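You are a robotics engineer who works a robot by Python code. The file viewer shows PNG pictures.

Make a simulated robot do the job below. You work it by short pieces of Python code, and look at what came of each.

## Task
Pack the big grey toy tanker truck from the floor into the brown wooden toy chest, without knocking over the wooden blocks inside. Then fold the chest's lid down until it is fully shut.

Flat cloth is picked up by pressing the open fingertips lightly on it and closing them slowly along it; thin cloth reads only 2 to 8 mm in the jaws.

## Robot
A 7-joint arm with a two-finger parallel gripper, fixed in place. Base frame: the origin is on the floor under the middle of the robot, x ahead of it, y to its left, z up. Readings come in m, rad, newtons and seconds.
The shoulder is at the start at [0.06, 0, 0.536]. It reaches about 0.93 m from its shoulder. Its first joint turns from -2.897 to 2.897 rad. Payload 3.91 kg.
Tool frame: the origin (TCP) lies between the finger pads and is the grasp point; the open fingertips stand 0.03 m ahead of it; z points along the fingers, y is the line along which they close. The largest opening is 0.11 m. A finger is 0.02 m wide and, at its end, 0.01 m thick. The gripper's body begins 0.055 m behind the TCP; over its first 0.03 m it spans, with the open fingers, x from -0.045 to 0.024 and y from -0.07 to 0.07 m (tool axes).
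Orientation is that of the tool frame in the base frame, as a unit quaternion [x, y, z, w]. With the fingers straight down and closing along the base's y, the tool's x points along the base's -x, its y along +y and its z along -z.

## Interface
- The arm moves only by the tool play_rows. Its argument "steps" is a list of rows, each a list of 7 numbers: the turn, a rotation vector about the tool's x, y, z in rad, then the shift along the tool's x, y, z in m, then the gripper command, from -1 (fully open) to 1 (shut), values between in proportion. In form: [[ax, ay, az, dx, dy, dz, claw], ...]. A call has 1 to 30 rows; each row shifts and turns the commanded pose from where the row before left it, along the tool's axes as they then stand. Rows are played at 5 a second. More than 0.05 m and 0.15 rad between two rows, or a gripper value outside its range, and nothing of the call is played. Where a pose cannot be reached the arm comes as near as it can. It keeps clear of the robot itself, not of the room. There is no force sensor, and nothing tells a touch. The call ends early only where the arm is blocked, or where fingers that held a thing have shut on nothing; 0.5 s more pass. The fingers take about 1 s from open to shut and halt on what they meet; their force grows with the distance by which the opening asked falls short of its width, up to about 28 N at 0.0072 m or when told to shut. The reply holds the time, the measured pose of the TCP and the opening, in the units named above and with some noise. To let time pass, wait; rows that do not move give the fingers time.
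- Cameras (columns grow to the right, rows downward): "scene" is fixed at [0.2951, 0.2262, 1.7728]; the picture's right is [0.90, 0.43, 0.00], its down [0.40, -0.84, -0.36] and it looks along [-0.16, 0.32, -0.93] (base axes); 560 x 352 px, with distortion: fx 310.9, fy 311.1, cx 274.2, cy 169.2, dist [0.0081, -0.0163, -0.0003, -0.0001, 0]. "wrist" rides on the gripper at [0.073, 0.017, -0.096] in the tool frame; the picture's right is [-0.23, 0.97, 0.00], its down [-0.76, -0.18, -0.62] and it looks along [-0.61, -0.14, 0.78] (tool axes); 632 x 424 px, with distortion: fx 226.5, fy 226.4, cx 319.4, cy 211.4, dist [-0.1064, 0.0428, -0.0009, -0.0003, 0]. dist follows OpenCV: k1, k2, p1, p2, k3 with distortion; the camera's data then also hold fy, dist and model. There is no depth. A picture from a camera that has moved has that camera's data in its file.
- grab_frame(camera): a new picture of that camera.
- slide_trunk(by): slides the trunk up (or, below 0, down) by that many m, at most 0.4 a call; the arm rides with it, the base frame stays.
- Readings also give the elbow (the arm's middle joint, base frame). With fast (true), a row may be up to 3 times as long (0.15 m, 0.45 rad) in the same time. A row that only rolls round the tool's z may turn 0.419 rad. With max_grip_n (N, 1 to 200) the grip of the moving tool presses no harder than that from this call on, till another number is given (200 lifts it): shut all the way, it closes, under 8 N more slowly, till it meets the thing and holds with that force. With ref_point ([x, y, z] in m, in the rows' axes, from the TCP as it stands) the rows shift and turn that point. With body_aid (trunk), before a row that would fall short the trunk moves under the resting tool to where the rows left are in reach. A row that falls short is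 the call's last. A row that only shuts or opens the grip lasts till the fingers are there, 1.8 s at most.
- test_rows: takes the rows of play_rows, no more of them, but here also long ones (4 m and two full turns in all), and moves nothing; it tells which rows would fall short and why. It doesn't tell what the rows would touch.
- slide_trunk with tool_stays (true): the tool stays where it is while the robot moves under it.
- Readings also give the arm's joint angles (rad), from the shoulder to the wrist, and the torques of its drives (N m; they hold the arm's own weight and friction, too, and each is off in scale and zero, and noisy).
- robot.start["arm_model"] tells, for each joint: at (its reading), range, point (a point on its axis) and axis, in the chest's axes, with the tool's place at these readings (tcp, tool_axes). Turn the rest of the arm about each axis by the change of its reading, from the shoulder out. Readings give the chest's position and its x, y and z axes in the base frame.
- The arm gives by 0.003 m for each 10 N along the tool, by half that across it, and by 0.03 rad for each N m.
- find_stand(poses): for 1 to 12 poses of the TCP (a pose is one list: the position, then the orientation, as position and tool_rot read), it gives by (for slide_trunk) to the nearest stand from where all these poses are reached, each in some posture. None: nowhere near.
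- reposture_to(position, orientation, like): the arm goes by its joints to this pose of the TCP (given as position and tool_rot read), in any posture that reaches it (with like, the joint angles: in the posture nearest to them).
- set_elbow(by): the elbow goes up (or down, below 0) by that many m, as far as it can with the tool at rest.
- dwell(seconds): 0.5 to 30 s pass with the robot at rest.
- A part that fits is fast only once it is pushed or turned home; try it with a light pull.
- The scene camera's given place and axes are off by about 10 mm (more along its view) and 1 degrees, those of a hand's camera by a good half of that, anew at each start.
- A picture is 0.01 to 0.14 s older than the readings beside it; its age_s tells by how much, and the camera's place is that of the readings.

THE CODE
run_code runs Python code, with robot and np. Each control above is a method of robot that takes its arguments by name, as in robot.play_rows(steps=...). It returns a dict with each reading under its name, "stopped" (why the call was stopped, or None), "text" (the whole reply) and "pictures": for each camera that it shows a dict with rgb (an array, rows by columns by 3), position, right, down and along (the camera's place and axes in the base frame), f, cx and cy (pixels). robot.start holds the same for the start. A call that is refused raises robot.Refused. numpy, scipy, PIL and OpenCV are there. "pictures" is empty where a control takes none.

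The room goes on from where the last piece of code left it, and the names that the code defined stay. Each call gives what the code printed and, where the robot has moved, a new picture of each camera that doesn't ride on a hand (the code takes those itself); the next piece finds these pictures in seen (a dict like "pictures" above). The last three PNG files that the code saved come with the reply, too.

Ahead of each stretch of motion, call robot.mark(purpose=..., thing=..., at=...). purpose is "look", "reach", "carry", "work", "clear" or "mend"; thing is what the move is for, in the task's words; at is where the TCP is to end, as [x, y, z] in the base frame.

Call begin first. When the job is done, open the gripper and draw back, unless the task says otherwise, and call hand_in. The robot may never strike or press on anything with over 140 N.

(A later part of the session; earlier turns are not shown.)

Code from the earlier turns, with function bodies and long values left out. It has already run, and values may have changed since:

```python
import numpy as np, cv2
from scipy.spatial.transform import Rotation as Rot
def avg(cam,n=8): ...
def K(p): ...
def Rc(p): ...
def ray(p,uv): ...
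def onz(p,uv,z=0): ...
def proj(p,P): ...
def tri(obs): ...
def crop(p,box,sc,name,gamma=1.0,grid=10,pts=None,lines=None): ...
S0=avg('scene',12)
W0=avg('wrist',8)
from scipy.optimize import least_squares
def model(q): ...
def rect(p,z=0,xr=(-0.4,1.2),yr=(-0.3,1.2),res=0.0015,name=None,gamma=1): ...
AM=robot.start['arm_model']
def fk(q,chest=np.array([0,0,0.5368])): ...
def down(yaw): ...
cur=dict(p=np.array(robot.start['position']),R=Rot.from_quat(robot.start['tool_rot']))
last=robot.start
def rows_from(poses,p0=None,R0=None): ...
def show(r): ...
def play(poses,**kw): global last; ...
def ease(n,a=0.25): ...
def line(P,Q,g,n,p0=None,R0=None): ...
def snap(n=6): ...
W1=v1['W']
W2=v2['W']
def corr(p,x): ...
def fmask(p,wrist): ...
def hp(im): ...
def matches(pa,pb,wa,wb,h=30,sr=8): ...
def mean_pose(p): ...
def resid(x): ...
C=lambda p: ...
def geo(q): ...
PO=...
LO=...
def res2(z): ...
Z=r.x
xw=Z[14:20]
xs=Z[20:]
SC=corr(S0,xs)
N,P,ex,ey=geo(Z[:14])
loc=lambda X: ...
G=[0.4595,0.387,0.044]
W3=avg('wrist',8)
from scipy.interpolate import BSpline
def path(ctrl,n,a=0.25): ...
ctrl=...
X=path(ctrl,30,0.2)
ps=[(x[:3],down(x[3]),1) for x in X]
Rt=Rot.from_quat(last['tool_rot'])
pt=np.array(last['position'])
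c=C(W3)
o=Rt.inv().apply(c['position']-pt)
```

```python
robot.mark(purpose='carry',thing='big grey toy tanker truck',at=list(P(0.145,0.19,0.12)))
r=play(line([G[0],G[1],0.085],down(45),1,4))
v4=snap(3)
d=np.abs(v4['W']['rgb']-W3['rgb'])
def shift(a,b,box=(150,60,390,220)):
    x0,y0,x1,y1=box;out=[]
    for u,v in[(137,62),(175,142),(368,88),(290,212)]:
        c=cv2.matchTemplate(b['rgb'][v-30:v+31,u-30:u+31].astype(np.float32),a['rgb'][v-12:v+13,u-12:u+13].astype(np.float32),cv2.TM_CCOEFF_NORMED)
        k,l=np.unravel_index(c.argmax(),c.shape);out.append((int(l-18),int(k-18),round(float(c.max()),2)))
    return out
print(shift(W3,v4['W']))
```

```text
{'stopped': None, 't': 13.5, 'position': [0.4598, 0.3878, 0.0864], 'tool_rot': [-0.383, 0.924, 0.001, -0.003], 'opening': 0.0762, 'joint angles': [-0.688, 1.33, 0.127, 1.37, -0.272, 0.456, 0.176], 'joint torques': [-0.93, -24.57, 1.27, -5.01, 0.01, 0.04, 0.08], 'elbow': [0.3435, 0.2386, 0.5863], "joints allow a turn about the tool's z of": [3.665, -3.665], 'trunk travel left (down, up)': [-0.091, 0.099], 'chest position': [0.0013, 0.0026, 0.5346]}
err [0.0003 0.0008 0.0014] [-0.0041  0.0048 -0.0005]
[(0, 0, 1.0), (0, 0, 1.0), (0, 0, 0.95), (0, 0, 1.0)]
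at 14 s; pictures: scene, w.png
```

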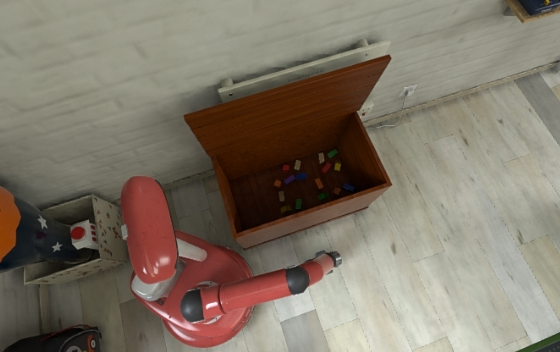

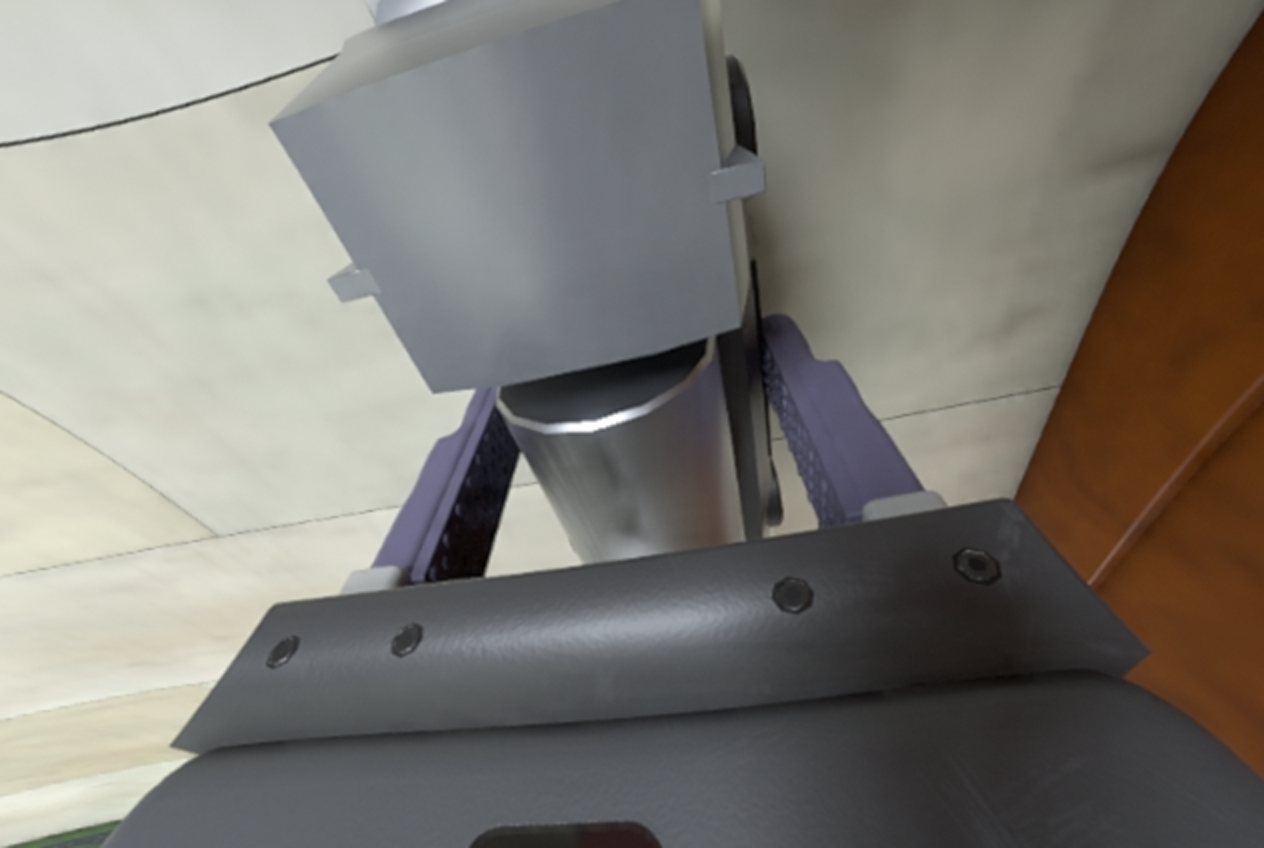

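```python
ctrl=[[*cur['p'],45],[G[0],G[1],0.28,45],[*P(0.34,-0.21,0.58),75],[*P(0.27,-0.10,0.61),100],[*P(0.17,0.10,0.61),125],[*P(0.145,0.19,0.58),135]]
X=path(ctrl,29,0.2)
r=play([(x[:3],down(x[3]),1) for x in X])
v5=snap();print(shift(W3,v5['W']))
crop(v5['W'],(0,0,632,424),2,'w.png',0.6,grid=0)
```

```text
{'stopped': None, 't': 19.9, 'position': [0.0249, 0.516, 0.581], 'tool_rot': [0.924, -0.382, -0.001, 0.0], 'opening': 0.0762, 'joint angles': [-1.089, 0.478, 0.782, 1.532, -0.346, 1.269, -0.442], 'joint torques': [-0.95, -16.65, 4.11, -8.4, 0.05, 0.05, 0.04], 'elbow': [0.1247, 0.1848, 0.8559], "joints allow a turn about the tool's z of": [3.665, -3.142], 'trunk travel left (down, up)': [-0.091, 0.099], 'chest position': [-0.0004, 0.0024, 0.5357]}
err [-0.      0.0013  0.001 ] [-0.0008 -0.0018 -0.0014]
[(-14, -15, 0.25), (18, -18, 0.39), (0, 0, 0.95), (0, 0, 0.98)]
at 20 s; pictures: scene, w.png
```

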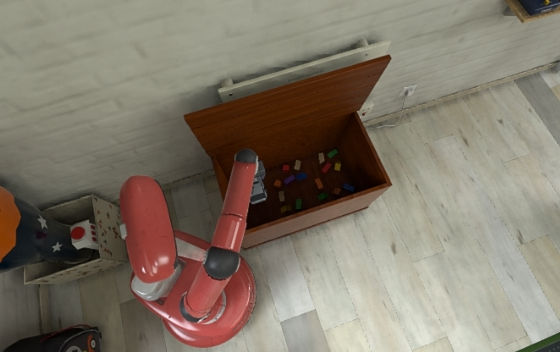

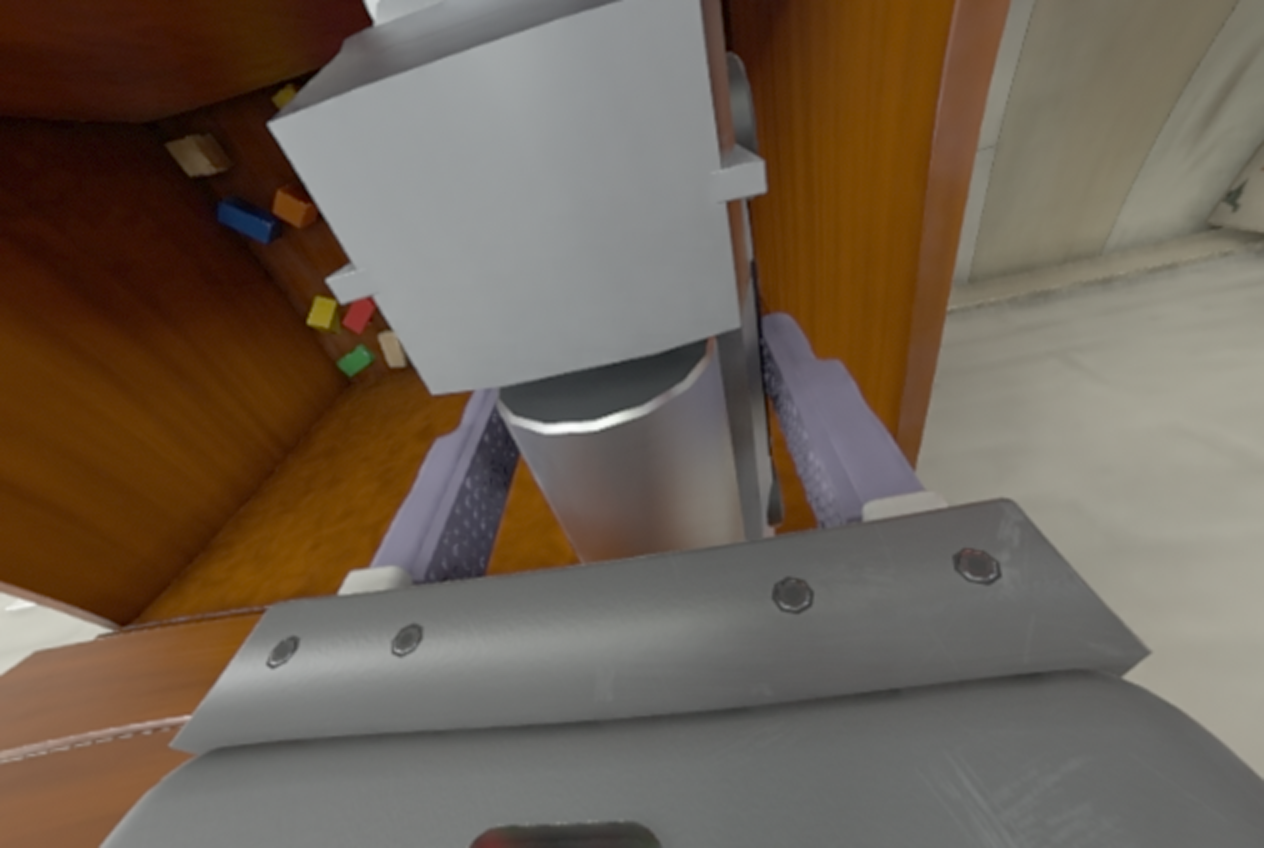

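```python
W5=avg('wrist',16)
crop(W5,(40,30,220,210),7,'a.png',0.45)
crop(W5,(0,270,150,400),8,'b.png',0.55)
crop(W5,(420,0,632,250),5,'c.png',0.6)
```

```text
at 20 s; pictures: a.png, b.png, c.png
```

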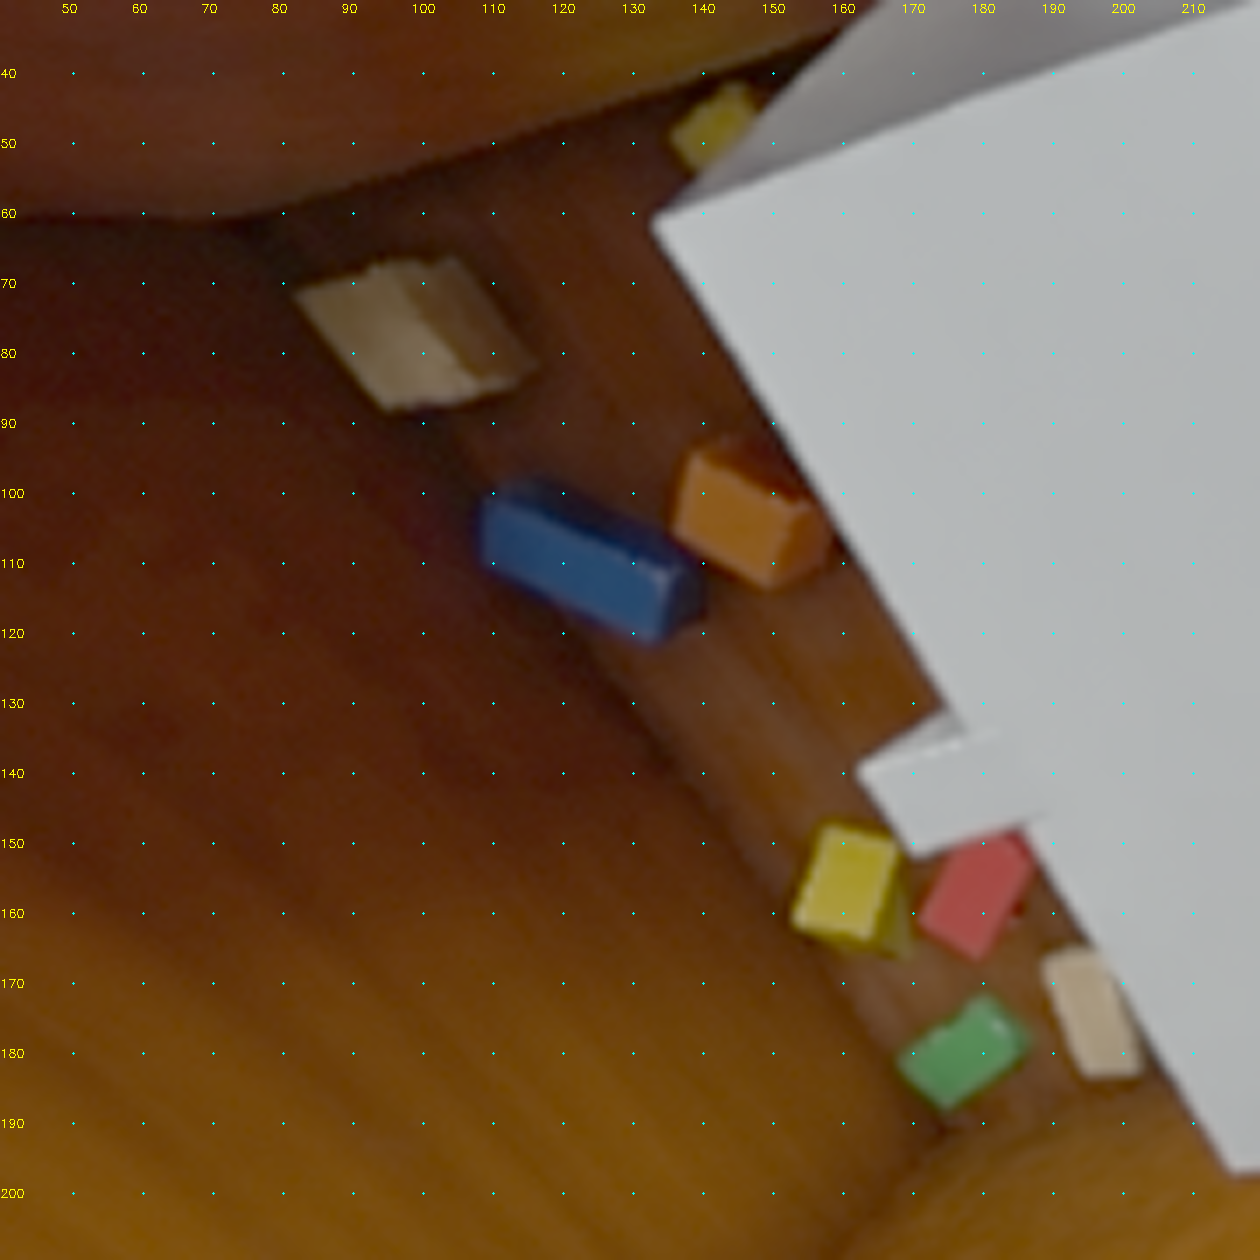

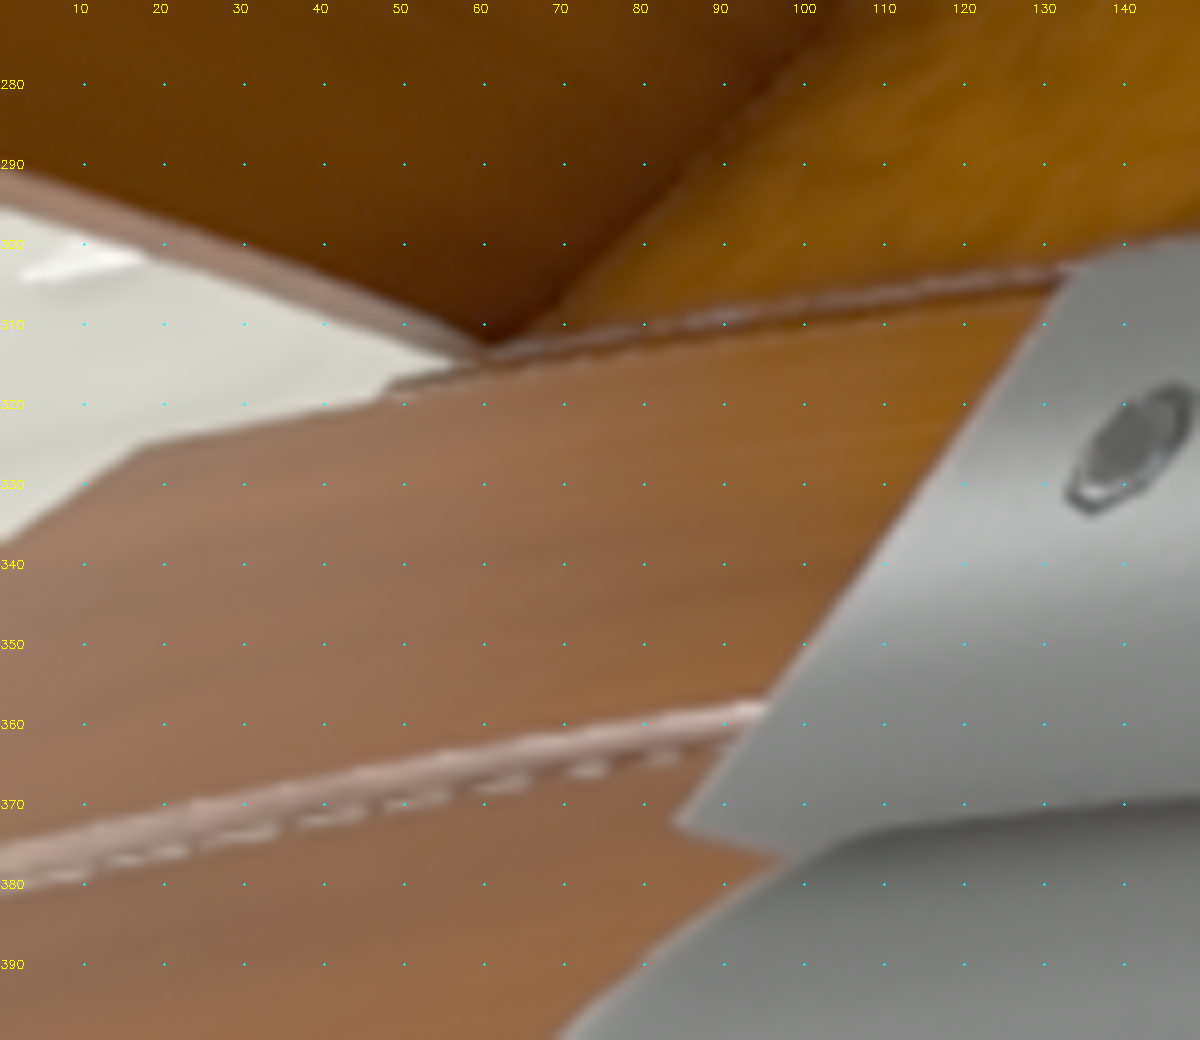

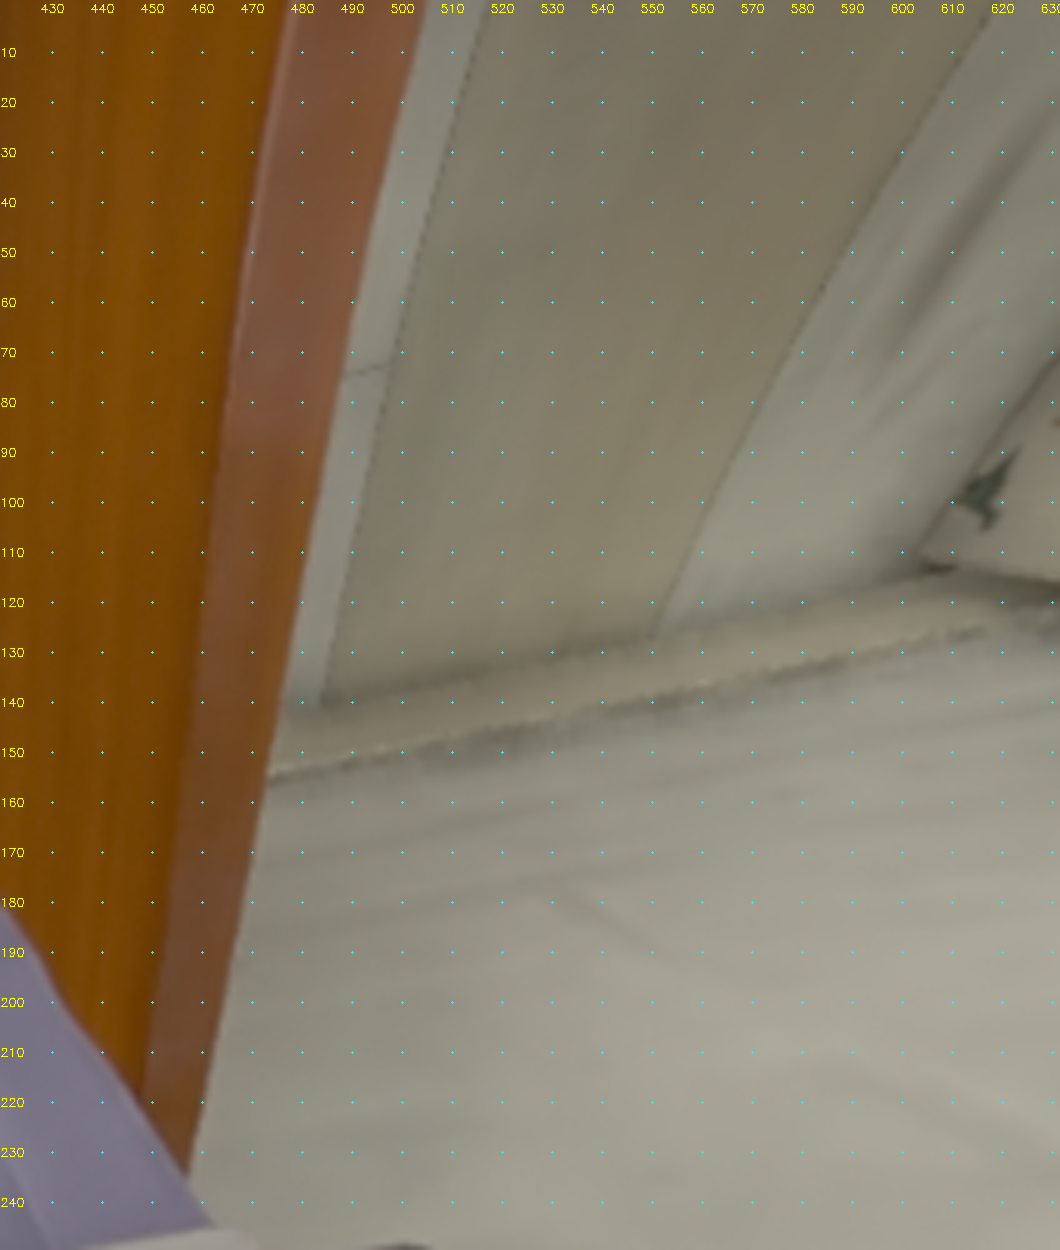

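```python
names='x0 y0 yaw L D H ang LL t pl ph fz ov lt hb hz'.split()
geo0=geo
def geo(q):
    N,P,ex,ey=geo0(q[:14])
    for k in('hL','hR','tL','tR','uL','uR'):N[k]=N[k]+q[14]*ey+np.array([0,0,q[15]])
    return N,P,ex,ey
PO=[o for o in PO if o[1]!='BR']+[(W5,'ifr',(73,61)),(W5,'ibr',(175,192)),(W5,'br',(61,313)),(W5,'hR',(17.5,325))]
LO+=[(S0,'FR','BR',[(356.2,110.7),(375,150)]),(W5,'ifl','ifr',[(100,53.5),(130,43.5),(158,34)]),(W5,'ifr','ibr',[(130,131),(150,156)]),(W5,'ifr','fr',[(45,61)]),(W5,'ibr','br',[(160,207),(95,280)]),
 (W5,'fr','br',[(2,291),(40,304)]),(W5,'FR','BR',[(2,296),(40,309.5)]),(W5,'bl','br',[(100,306.5),(130,302.5)]),(W5,'hL','hR',[(45,319.7),(90,311.7),(125,306.5)]),(W5,'hR','tR',[(1,336.7)]),
 (W5,'fl','bl',[(474.3,10),(467,60),(461,110),(450,205)]),(W5,'FL','BL',[(502.5,10),(491,60),(481,110),(470,170),(458,230)])]
manW=[(W2,W1,1,[((95.5,62.5),(240.5,69.3)),((143,225.3),(231.6,149.8))]*4),(W3,W1,1,[((86,296.5),(231.6,149.8))]*3)]
def res2(z):
    q=z[:16];x=z[16:];N=geo(q)[0];r=[]
    cc=lambda p:corr(p,x[6:] if p['f']>300 else x[:6])
    for p,k,uv in PO:r.append(proj(cc(p),N[k])[0]-uv)
    for p,a,b,us in LO:
        c=cc(p);n=np.cross(N[a]-c['position'],N[b]-c['position']);n/=np.linalg.norm(n)
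        r.append([ray(c,u)@n*p['f'] for u in us])
    return np.concatenate([np.concatenate(r)/0.6,resid(x)*0.7,q[14:16]/0.02])
def fit(z0):
    global Z,xw,xs,SC,N,P,ex,ey
    r=least_squares(res2,z0,loss='soft_l1');Z=r.x
    sd=np.sqrt(np.diag(np.linalg.inv(r.jac.T@r.jac)))
    print([(n,round(float(a),4),round(float(b),4)) for n,a,b in zip(names,Z,sd)])
    print(Z[16:]);print(np.round(r.fun[:2*len(PO)+sum(len(l[3]) for l in LO)]*.6,1))
    xw=Z[16:22];xs=Z[22:];SC=corr(S0,xs);N,P,ex,ey=geo(Z[:16])
fit(np.r_[Z[:14],0,0,Z[14:]])
for k in('hL','tL','uL','tR'):print(k,N[k],loc(N[k]))
for a,b in[((121.5,110),(348.3,187)),((145,103.5),(336.3,190.5)),((177,180),(332.3,153)),((195.5,174),(321,157)),((179,157),(326.5,167))]:
    X,e=tri([(C(W5),a),(SC,b)]);print(loc(X),e)
for u in[(273,183),(278,191),(279,201),(280,208),(282,213),(282,165),(260,223)]:print(loc(onz(SC,u,0.1)))
print(loc(np.array(last['position'])))
```

```text
[('x0', 0.0555, 0.0014), ('y0', 0.2763, 0.001), ('yaw', 0.7865, 0.0083), ('L', 0.7188, 0.0021), ('D', 0.4146, 0.0017), ('H', 0.474, 0.0009), ('ang', 1.4811, 0.0081), ('LL', 0.4023, 0.0048), ('t', 0.0176, 0.0005), ('pl', 0.0062, 0.0008), ('ph', 0.0586, 0.0027), ('fz', 0.0499, 0.0024), ('ov', 0.0027, 0.002), ('lt', 0.018, 0.0022), ('hb', -0.0424, 0.0015), ('hz', 0.0248, 0.001)]
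[ 0.0025 -0.0034  0.008   0.0026 -0.0037  0.0024 -0.0224 -0.0212 -0.0083
  0.0006  0.014  -0.0098]
[-0.3  0.3  0.2 -0.1  0.3 -0.2  0.  -0.2 -0.6 -0.1  0.4  0.  -0.8  1.1
 -0.3  0.4  0.1  0.1  0.2 -0.2  0.1  0.1  0.1  0.1 -0.1 -0.1  0.2  0.1
  0.1 -0.1 -0.3 -0.6 -0.8 -0.   0.2 -0.3 -1.  -1.   1.  -0.1  0.1 -0.2
 -0.3  0.1 -0.  -0.1  0.9 -0.1 -0.4  0.2  0.1 -0.1 -0.  -0.2 -0.4  0.1
 -0.1  0.1  0.1 -0.2 -0.1 -0.1 -0.1  0.3 -0.1 -0.1  0.2 -0.3  0.4  0.6
  0.1 -0.5  0.4  0.2 -0.1 -0.1  0.  -0.  -0.2 -1.1 -0.2 -0.1 -0.2 -0.2
 -0.2 -0.4  0.   0.3  0.2 -0.1  0.2  0.5 -0.1  0.4  0.2  0.  -1.1 -0.3
 -0.3 -0.   0.2  0.3]
hL [-0.2099  0.5374  0.4988] [-0.0027  0.3723  0.4988]
tL [-0.1844  0.5119  0.8995] [-0.0027  0.3362  0.8995]
uL [-0.1971  0.5246  0.9012] [-0.0027  0.3542  0.9012]
tR [0.3272 1.0246 0.8995] [0.7215 0.3362 0.8995]
[0.6606 0.1312 0.0729] [0.0011, 0.0011]
[0.5881 0.1337 0.0738] [0.0013, 0.0013]
[0.6601 0.3611 0.0543] [0.0009, 0.0009]
[0.5871 0.3584 0.0538] [0.0017, 0.0017]
[0.589  0.2851 0.0739] [0.0005, 0.0005]
[0.2614 0.285  0.1   ]
[0.273  0.2316 0.1   ]
[0.2598 0.1756 0.1   ]
[0.2523 0.1366 0.1   ]
[0.2536 0.1068 0.1   ]
[0.3448 0.371  0.1   ]
[0.1233 0.0934 0.1   ]
[0.148 0.191 0.581]
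at 20 s; pictures: none, as the robot has not moved
```

```python
def ik(Pt,Rt,q0,chest=np.array([0,0.002,0.5355]),q3=None):
    lo,hi=np.array(AM['range']).T
    def f(q):
        p,R,_,_=fk(q,chest)
        r=[(p-Pt)*100,(Rt.inv()*Rot.from_matrix(R)).as_rotvec()*30,(q-q0)*0.03]
        if q3 is not None:r.append([(q[2]-q3)*10])
        return np.concatenate(r)
    r=least_squares(f,np.clip(q0,lo+1e-3,hi-1e-3),bounds=(lo,hi));return r.x,np.linalg.norm(r.fun[:6])
def segs(q,chest=np.array([0,0.002,0.5355])):
    p,R,pts,ax=fk(q,chest)
    e1=pts[1]+ax[2]*0.33;e2=pts[5]-ax[4]*0.31
    return dict(upper=(pts[1],e1),el1=(e1,pts[3]),el2=(pts[3],e2),fore=(e2,pts[5]),wrist=(pts[5],p-R[:,2]*0.07))
def boxd(X,lo,hi):return np.linalg.norm(np.maximum(0,np.maximum(lo-X,X-hi)),axis=-1)
def clear(q,chest=np.array([0,0.002,0.5355])):
    out={}
    B=dict(left=([0,0,0],[.018,.415,.474]),front=([0,0,0],[.72,.018,.474]),back=([0,.35,0],[.72,.41,.9]))
    for k,(a,b) in segs(q,chest).items():
        X=np.array([loc(x) for x in np.linspace(a,b,30)])
        out[k]=min((round(float(boxd(X,np.array(l),np.array(h)).min()),3),n) for n,(l,h) in B.items())
    return out
q=np.array(last['joint angles'])
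for z in(0.45,0.3,0.2,0.09):
    q,e=ik(P(0.15,0.215,z),down(135),q);print(z,q,round(e,3),clear(q))
for q3 in(-0.2,0,0.2,0.4,0.6,0.8):
    qq,e=ik(P(0.15,0.215,0.09),down(135),q,q3=q3);print(q3,qq,clear(qq))
```

```text
0.45 [-1.1951  0.6732  0.6809  1.6341 -0.4814  1.0098 -0.3248] 0.0 {'upper': (0.26, 'front'), 'el1': (0.34, 'front'), 'el2': (0.344, 'front'), 'fore': (0.135, 'back'), 'wrist': (0.135, 'back')}
0.3 [-1.2942  0.9039  0.5273  1.6852 -0.6333  0.7309 -0.2153] 0.0 {'upper': (0.226, 'front'), 'el1': (0.269, 'front'), 'el2': (0.262, 'front'), 'fore': (0.135, 'back'), 'wrist': (0.132, 'left')}
0.2 [-1.3672  1.0939  0.4205  1.623  -0.7152  0.5856 -0.1594] 0.0 {'upper': (0.188, 'front'), 'el1': (0.203, 'front'), 'el2': (0.191, 'front'), 'fore': (0.124, 'left'), 'wrist': (0.132, 'left')}
0.09 [-1.4298  1.3351  0.3372  1.4622 -0.7681  0.4812 -0.136 ] 0.0 {'upper': (0.131, 'front'), 'el1': (0.116, 'front'), 'el2': (0.11, 'front'), 'fore': (0.093, 'front'), 'wrist': (0.132, 'left')}
-0.2 [-1.806   1.3097 -0.2     1.4621  0.4903  0.4209 -1.056 ] {'upper': (0.142, 'front'), 'el1': (0.123, 'left'), 'el2': (0.106, 'left'), 'fore': (0.058, 'left'), 'wrist': (0.132, 'left')}
0 [-1.6654  1.2961  0.      1.4621  0.0009  0.3846 -0.6916] {'upper': (0.136, 'front'), 'el1': (0.13, 'left'), 'el2': (0.123, 'left'), 'fore': (0.083, 'left'), 'wrist': (0.132, 'left')}
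0.2 [-1.5248  1.3097  0.2     1.4622 -0.4887  0.4205 -0.3269] {'upper': (0.132, 'front'), 'el1': (0.129, 'front'), 'el2': (0.128, 'front'), 'fore': (0.105, 'left'), 'wrist': (0.132, 'left')}
0.4 [-1.3871  1.3511  0.4     1.4622 -0.8781  0.5163 -0.0678] {'upper': (0.13, 'front'), 'el1': (0.11, 'front'), 'el2': (0.101, 'front'), 'fore': (0.083, 'front'), 'wrist': (0.132, 'left')}
0.6 [-1.2558  1.4218  0.6     1.4622 -1.169   0.6519  0.0816] {'upper': (0.122, 'front'), 'el1': (0.087, 'front'), 'el2': (0.068, 'front'), 'fore': (0.049, 'front'), 'wrist': (0.132, 'left')}
0.8 [-1.1349  1.5233  0.8     1.4622 -1.3997  0.8144  0.153 ] {'upper': (0.115, 'front'), 'el1': (0.069, 'front'), 'el2': (0.035, 'front'), 'fore': (0.007, 'front'), 'wrist': (0.132, 'left')}
at 20 s; pictures: none, as the robot has not moved
```

```python
robot.mark(purpose='carry',thing='big grey toy tanker truck',at=list(P(0.148,0.22,0.09)))
r=play(line(P(0.148,0.22,0.26),down(135),1,12))
v6=snap(12);print(shift(W5,v6['W']));W6=v6['W']
print(clear(np.array(last['joint angles'])))
crop(W6,(0,0,632,424),2,'w.png',0.55,grid=0)
```

```text
{'stopped': None, 't': 22.7, 'position': [0.0028, 0.5358, 0.2602], 'tool_rot': [0.924, -0.382, -0.001, 0.0], 'opening': 0.0762, 'joint angles': [-1.333, 0.972, 0.489, 1.665, -0.67, 0.67, -0.18], 'joint torques': [-0.48, -22.6, 4.77, -5.67, 0.05, 0.05, 0.02], 'elbow': [0.1167, 0.3204, 0.7182], "joints allow a turn about the tool's z of": [3.142, -3.142], 'trunk travel left (down, up)': [-0.091, 0.099], 'chest position': [-0.0005, 0.0028, 0.5357]}
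err [-0.0015 -0.0007  0.0002] [-0.0008 -0.0018 -0.0014]
[(0, 0, 0.99), (0, 0, 0.96), (0, 0, 0.98), (0, 0, 0.99)]
{'upper': (0.213, 'front'), 'el1': (0.246, 'front'), 'el2': (0.237, 'front'), 'fore': (0.126, 'left'), 'wrist': (0.128, 'left')}
at 23 s; pictures: scene, w.png
```

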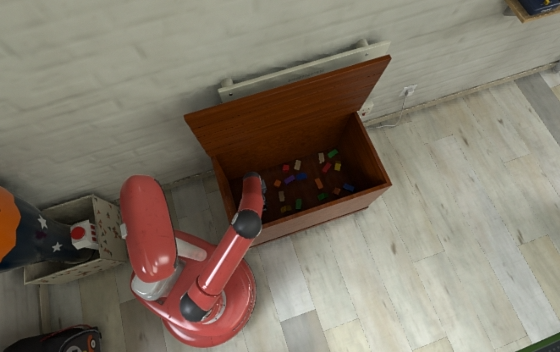

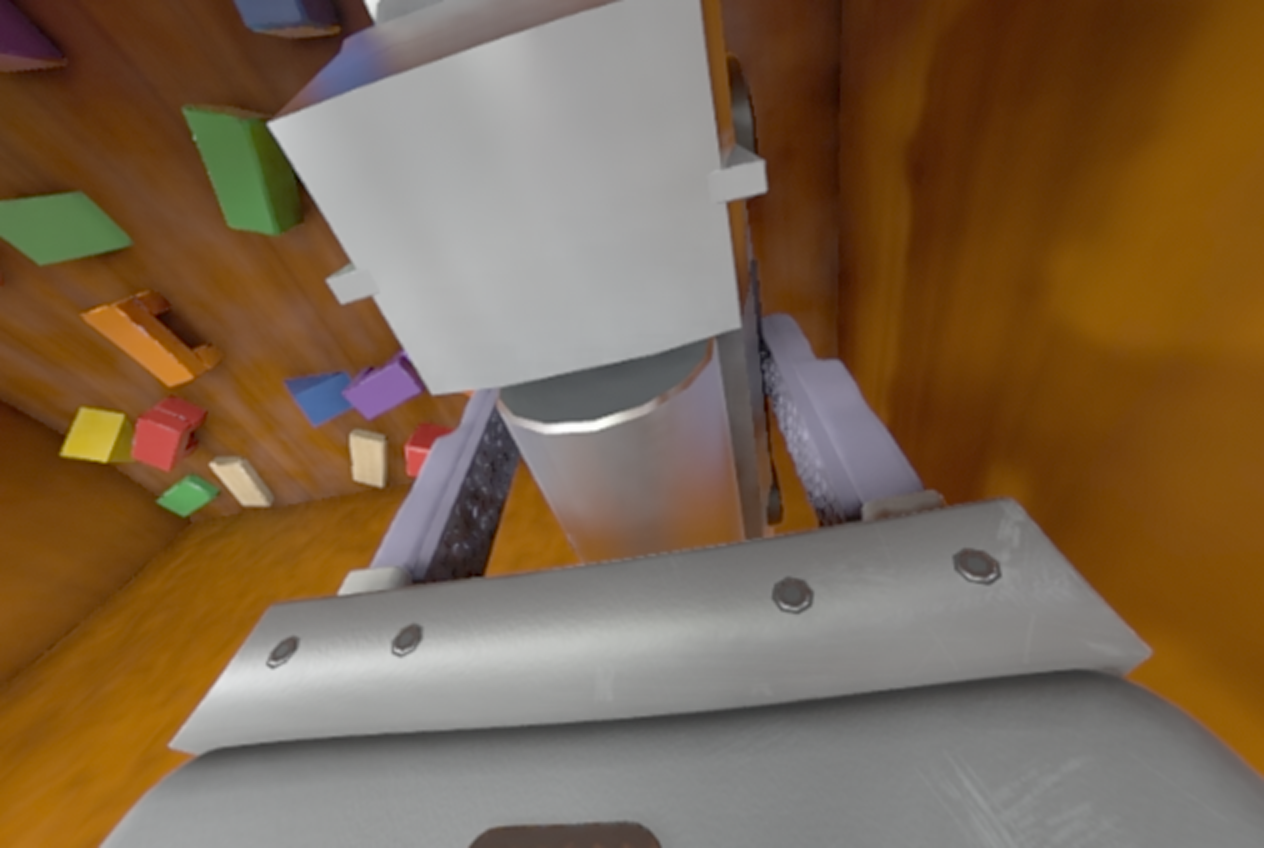

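```python
crop(W6,(0,180,230,330),6,'a.png',0.5)
crop(W6,(370,0,480,190),5,'b.png',0.5)
def onplane(p,uv,n,X0):
    d=ray(p,uv);o=p['position'];return o+d*((X0-o)@n)/(d@n)
for u in[(421,10),(419,90),(419,170)]:print('left',loc(onplane(C(W6),u,ex,N['fl'])))
for u in[(95,262),(150,251),(195,243)]:print('back',loc(onplane(C(W6),u,ey,N['bl'])))
for u in[(95,262),(2,201)]:print('right',loc(onplane(C(W6),u,ex,N['br'])))
X,e=tri([(C(W6),(95,262)),(C(W5),(175,192))]);print(loc(X),e)
for u in[(170,16),(151,110),(192,243)]:print('blk',loc(onz(C(W6),u,0.045)))
```

```text
left [0.0176 0.1476 0.0537]
left [0.0176 0.2252 0.0508]
left [0.0176 0.337  0.055 ]
back [0.6903 0.3971 0.0586]
back [0.546  0.3971 0.0551]
back [0.4353 0.3971 0.0555]
right [0.7013 0.4019 0.0528]
right [0.7013 0.2334 0.0492]
[0.6937 0.3984 0.0568] [0.0002, 0.0002]
blk [0.275  0.0892 0.045 ]
blk [0.3605 0.1648 0.045 ]
blk [0.4526 0.4045 0.045 ]
at 23 s; pictures: a.png, b.png
```

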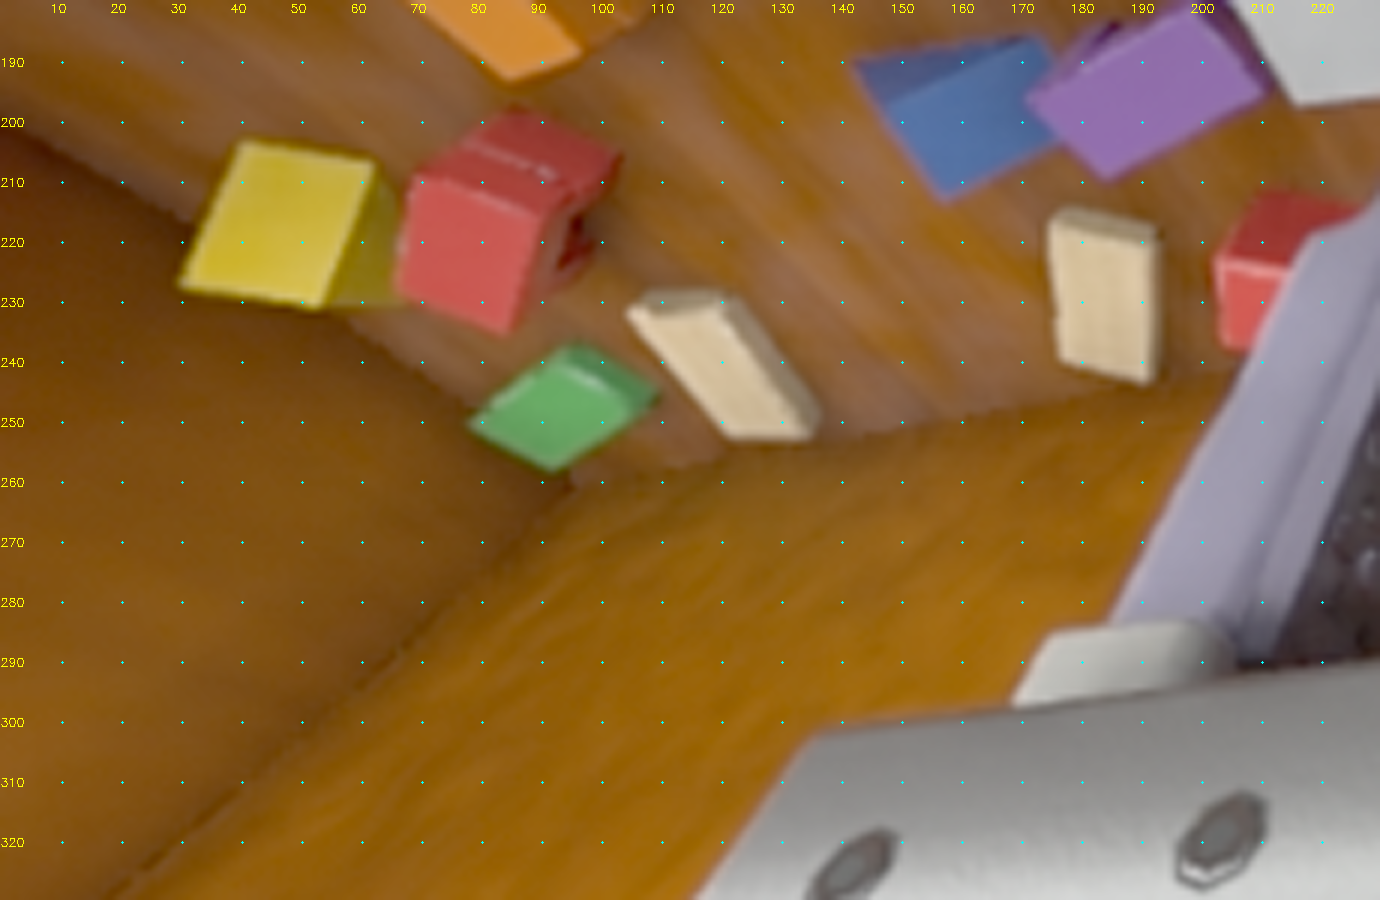

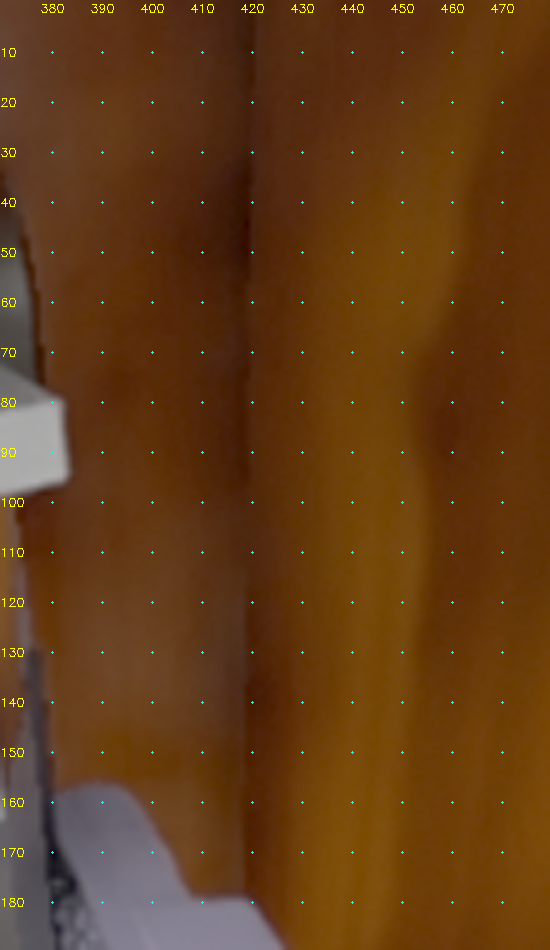

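```python
q,e=ik(P(0.146,0.222,0.095),down(135),np.array(last['joint angles']));print(q,clear(q))
r=play(line(P(0.146,0.222,0.111),down(135),1,9))
v7=snap(12);print(shift(W5,v7['W']));W7=v7['W']
print(clear(np.array(last['joint angles'])))
crop(W7,(0,0,632,424),2,'w.png',0.55,grid=0)
```

```text
[-1.4408  1.3279  0.3438  1.4593 -0.763   0.4929 -0.1289] {'upper': (0.132, 'front'), 'el1': (0.119, 'front'), 'el2': (0.115, 'front'), 'fore': (0.098, 'front'), 'wrist': (0.128, 'back')}
{'stopped': None, 't': 24.9, 'position': [0.0018, 0.5377, 0.114], 'tool_rot': [0.924, -0.382, -0.001, 0.0], 'opening': 0.0762, 'joint angles': [-1.431, 1.276, 0.354, 1.497, -0.757, 0.501, -0.127], 'joint torques': [-1.16, -24.57, 3.59, -3.61, -0.04, -0.11, 0.15], 'elbow': [0.0983, 0.364, 0.6097], "joints allow a turn about the tool's z of": [3.316, -3.142], 'trunk travel left (down, up)': [-0.091, 0.099], 'chest position': [0.0003, 0.0032, 0.5356]}
err [0.0003 0.0012 0.003 ] [-0.0008 -0.0018 -0.0014]
[(0, 0, 0.97), (0, 0, 0.93), (2, 0, 0.86), (13, -2, 0.57)]
{'upper': (0.145, 'front'), 'el1': (0.138, 'front'), 'el2': (0.131, 'front'), 'fore': (0.105, 'front'), 'wrist': (0.127, 'back')}
at 25 s; pictures: scene, w.png
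```

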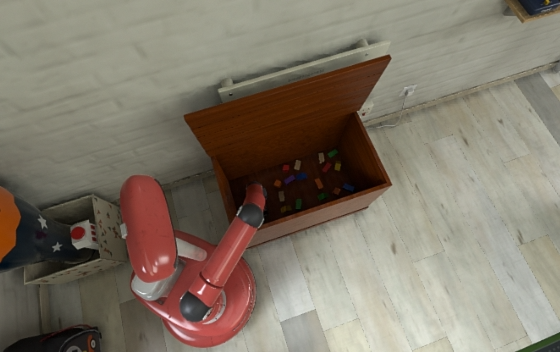

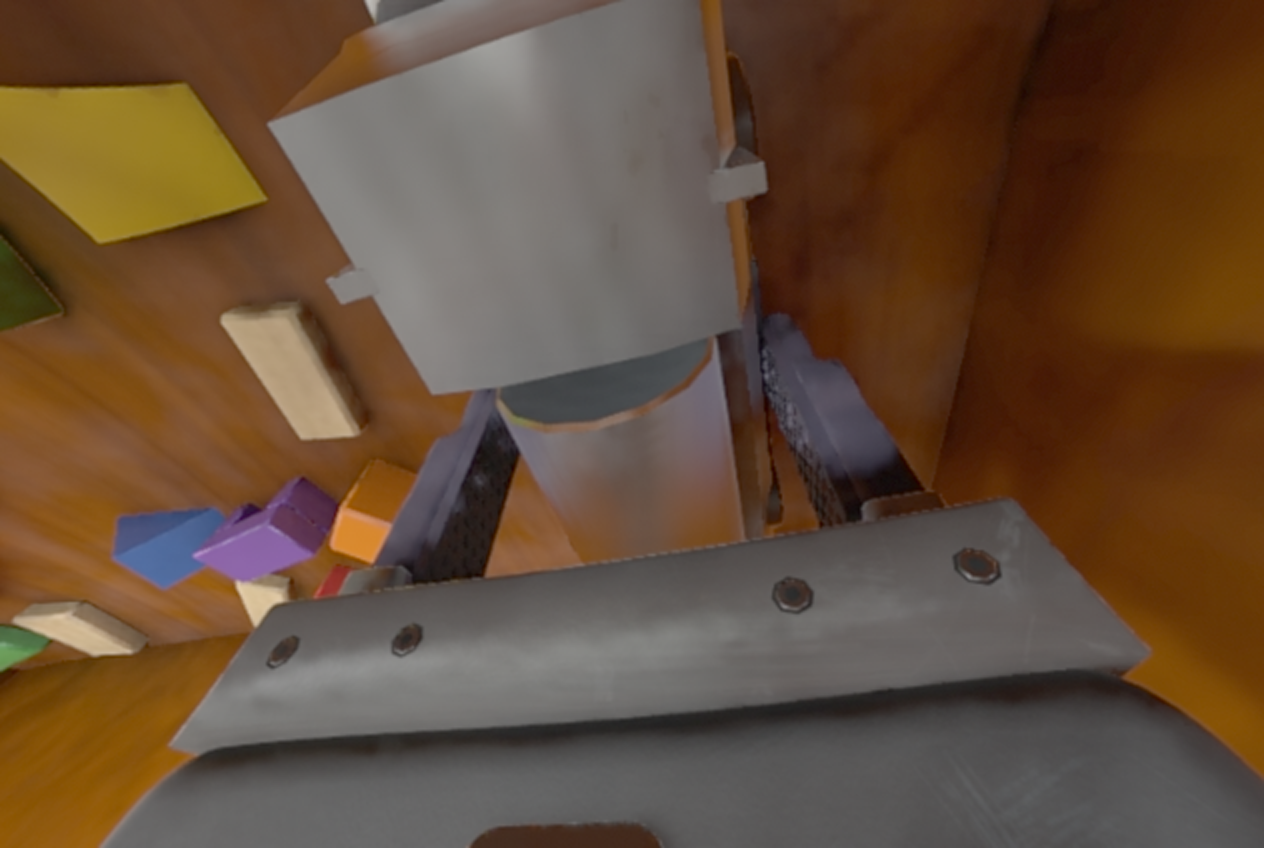

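```python
for w,z in((W2,.165),(W3,.044),(W5,.58),(W6,.26),(W7,.111)):print(w['position'][2]-z)
for u in[(527,2),(500,85),(482,170),(467,240)]:print('left',loc(onplane(C(W7),u,ex,N['fl'])))
for u in[(75,323),(120,316)]:print('back',loc(onplane(C(W7),u,ey,N['bl'])))
for a,b in[((151,110),(32,156)),((141.5,189.5),(57,258.5)),((137,250),(74,321)),((171,185.5),(107,253))]:
    X,e=tri([(C(W6),a),(C(W7),b)]);print(loc(X),e)
crop(W7,(0,110,200,340),5,'a.png',0.5)
crop(W6,(70,40,230,220),6,'b.png',0.5)
crop(W7,(440,0,560,250),4,'c.png',0.5)
```

```text
0.09559999999999999
0.09880000000000001
0.09760000000000002
0.09679999999999994
0.0984
left [0.0176 0.1603 0.0507]
left [0.0176 0.198  0.0479]
left [0.0176 0.2607 0.0487]
left [0.0176 0.3414 0.0508]
back [0.585  0.3971 0.0504]
back [0.5023 0.3971 0.0496]
[0.3587 0.1651 0.0473] [0.0004, 0.0004]
[0.4597 0.2666 0.0491] [0.0007, 0.0007]
[0.5789 0.3912 0.0507] [0.0006, 0.0006]
[0.4102 0.2765 0.0422] [0.0004, 0.0004]
at 25 s; pictures: a.png, b.png, c.png
```

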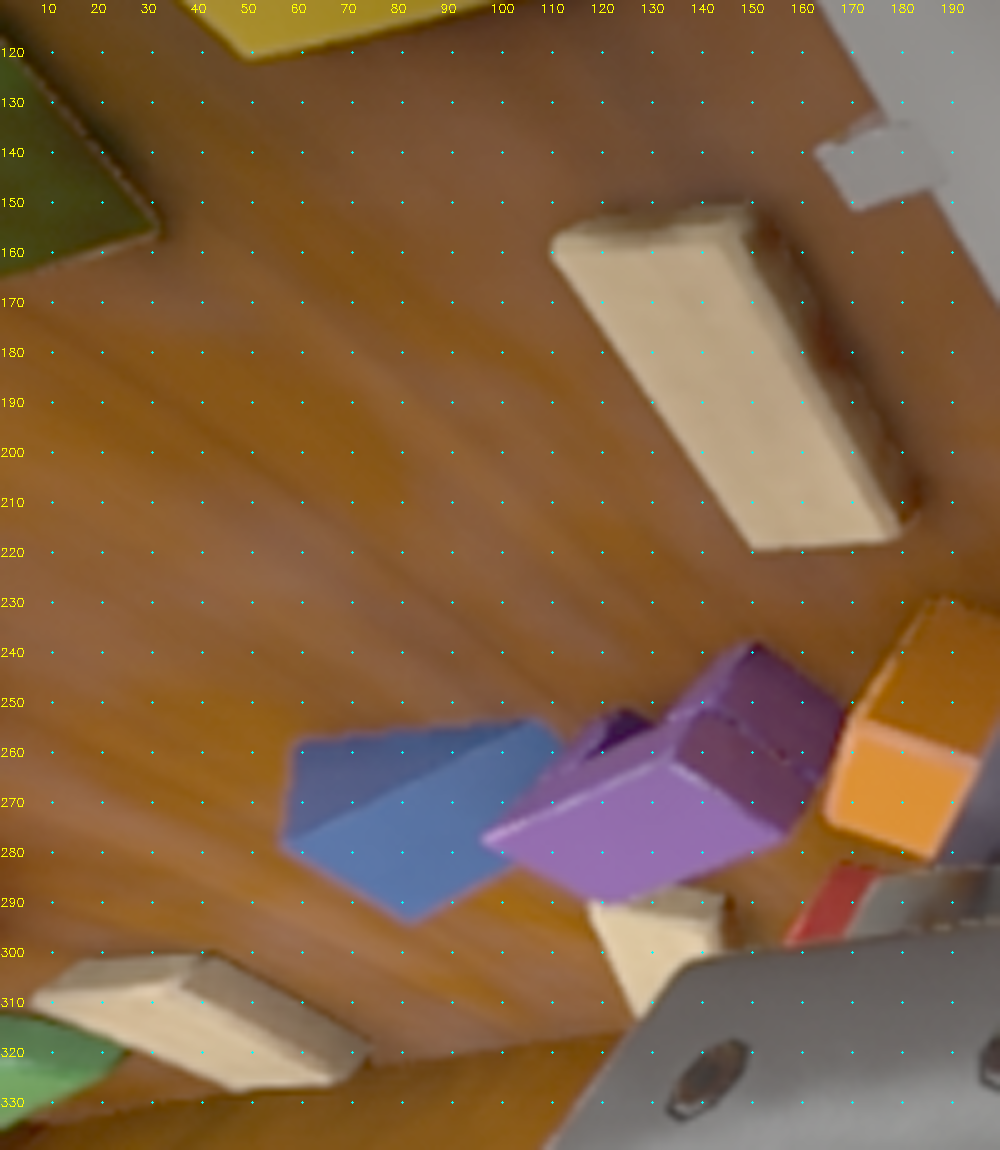

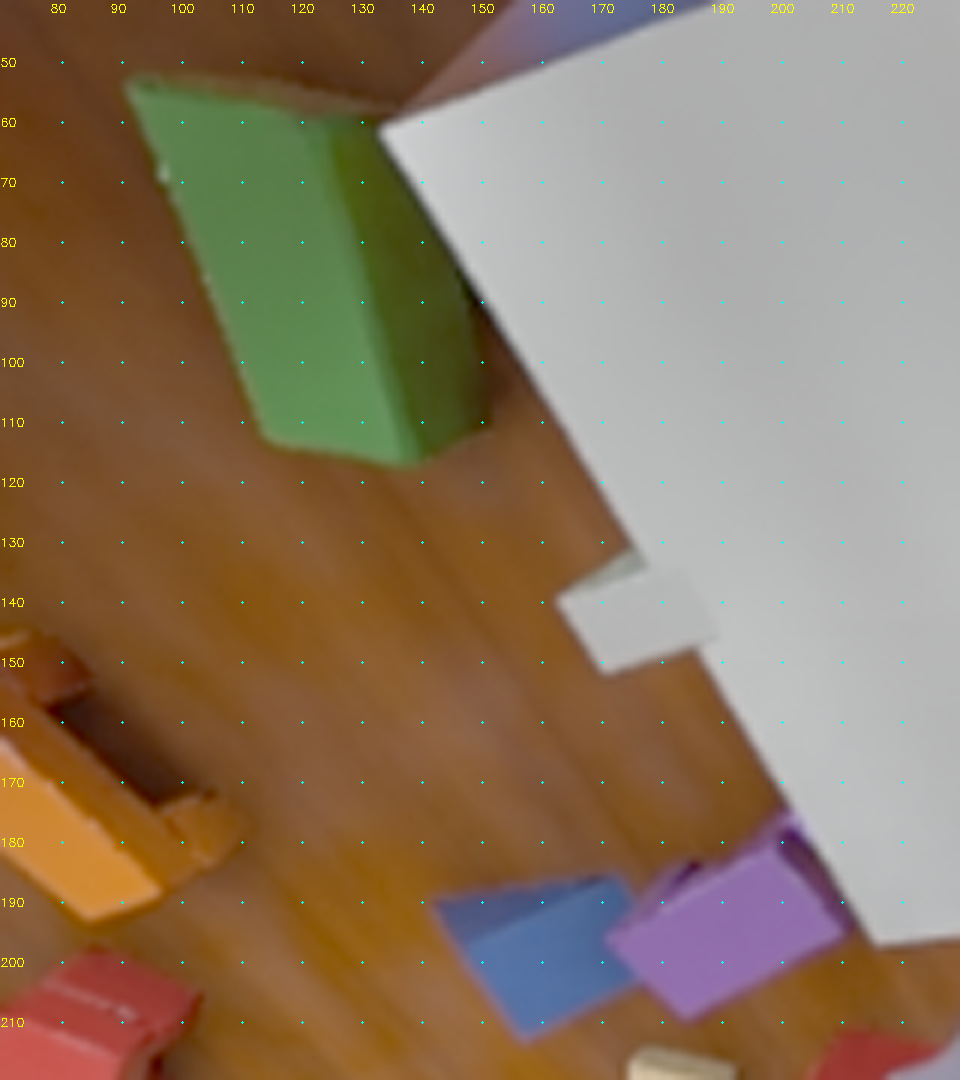

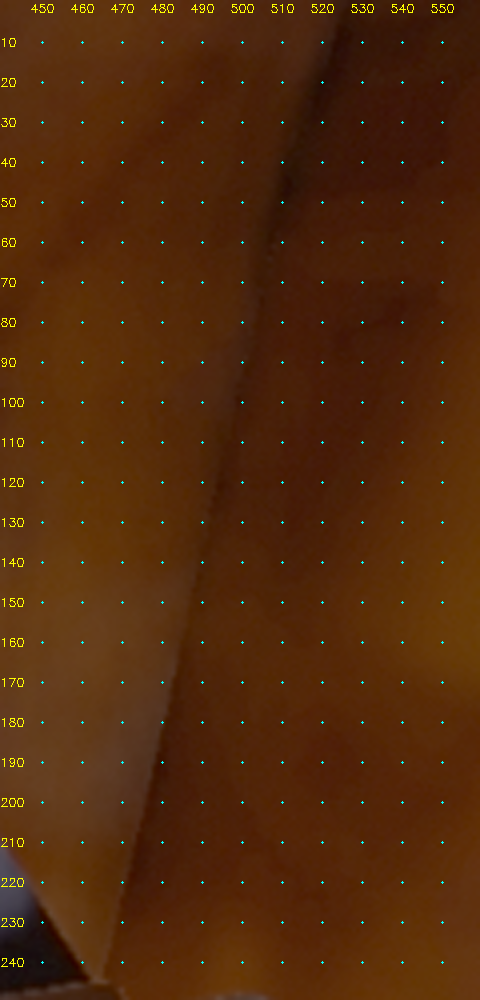

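```python
r=play(line(P(0.146,0.222,0.0905),down(135),1,4))
v8=snap(6);print(shift(W7,v8['W']));W8=v8['W'];print(W8['position'][2]-0.0905)
crop(W8,(0,0,632,424),2,'w.png',0.55,grid=0)
```

```text
{'stopped': None, 't': 26.1, 'position': [0.0003, 0.5364, 0.0936], 'tool_rot': [0.924, -0.382, 0.0, 0.001], 'opening': 0.0762, 'joint angles': [-1.443, 1.321, 0.342, 1.464, -0.763, 0.487, -0.126], 'joint torques': [-0.35, -24.03, 3.85, -4.17, -0.04, -0.14, -0.01], 'elbow': [0.0957, 0.3693, 0.5917], "joints allow a turn about the tool's z of": [3.316, -3.142], 'trunk travel left (down, up)': [-0.091, 0.099], 'chest position': [0.0003, 0.0031, 0.5356]}
err [-0.0012 -0.0001  0.0031] [-0.0018  0.0008 -0.0014]
[(0, 0, 0.99), (0, 1, 0.97), (0, 0, 0.89), (1, 0, 0.99)]
0.0993
at 26 s; pictures: scene, w.png
```

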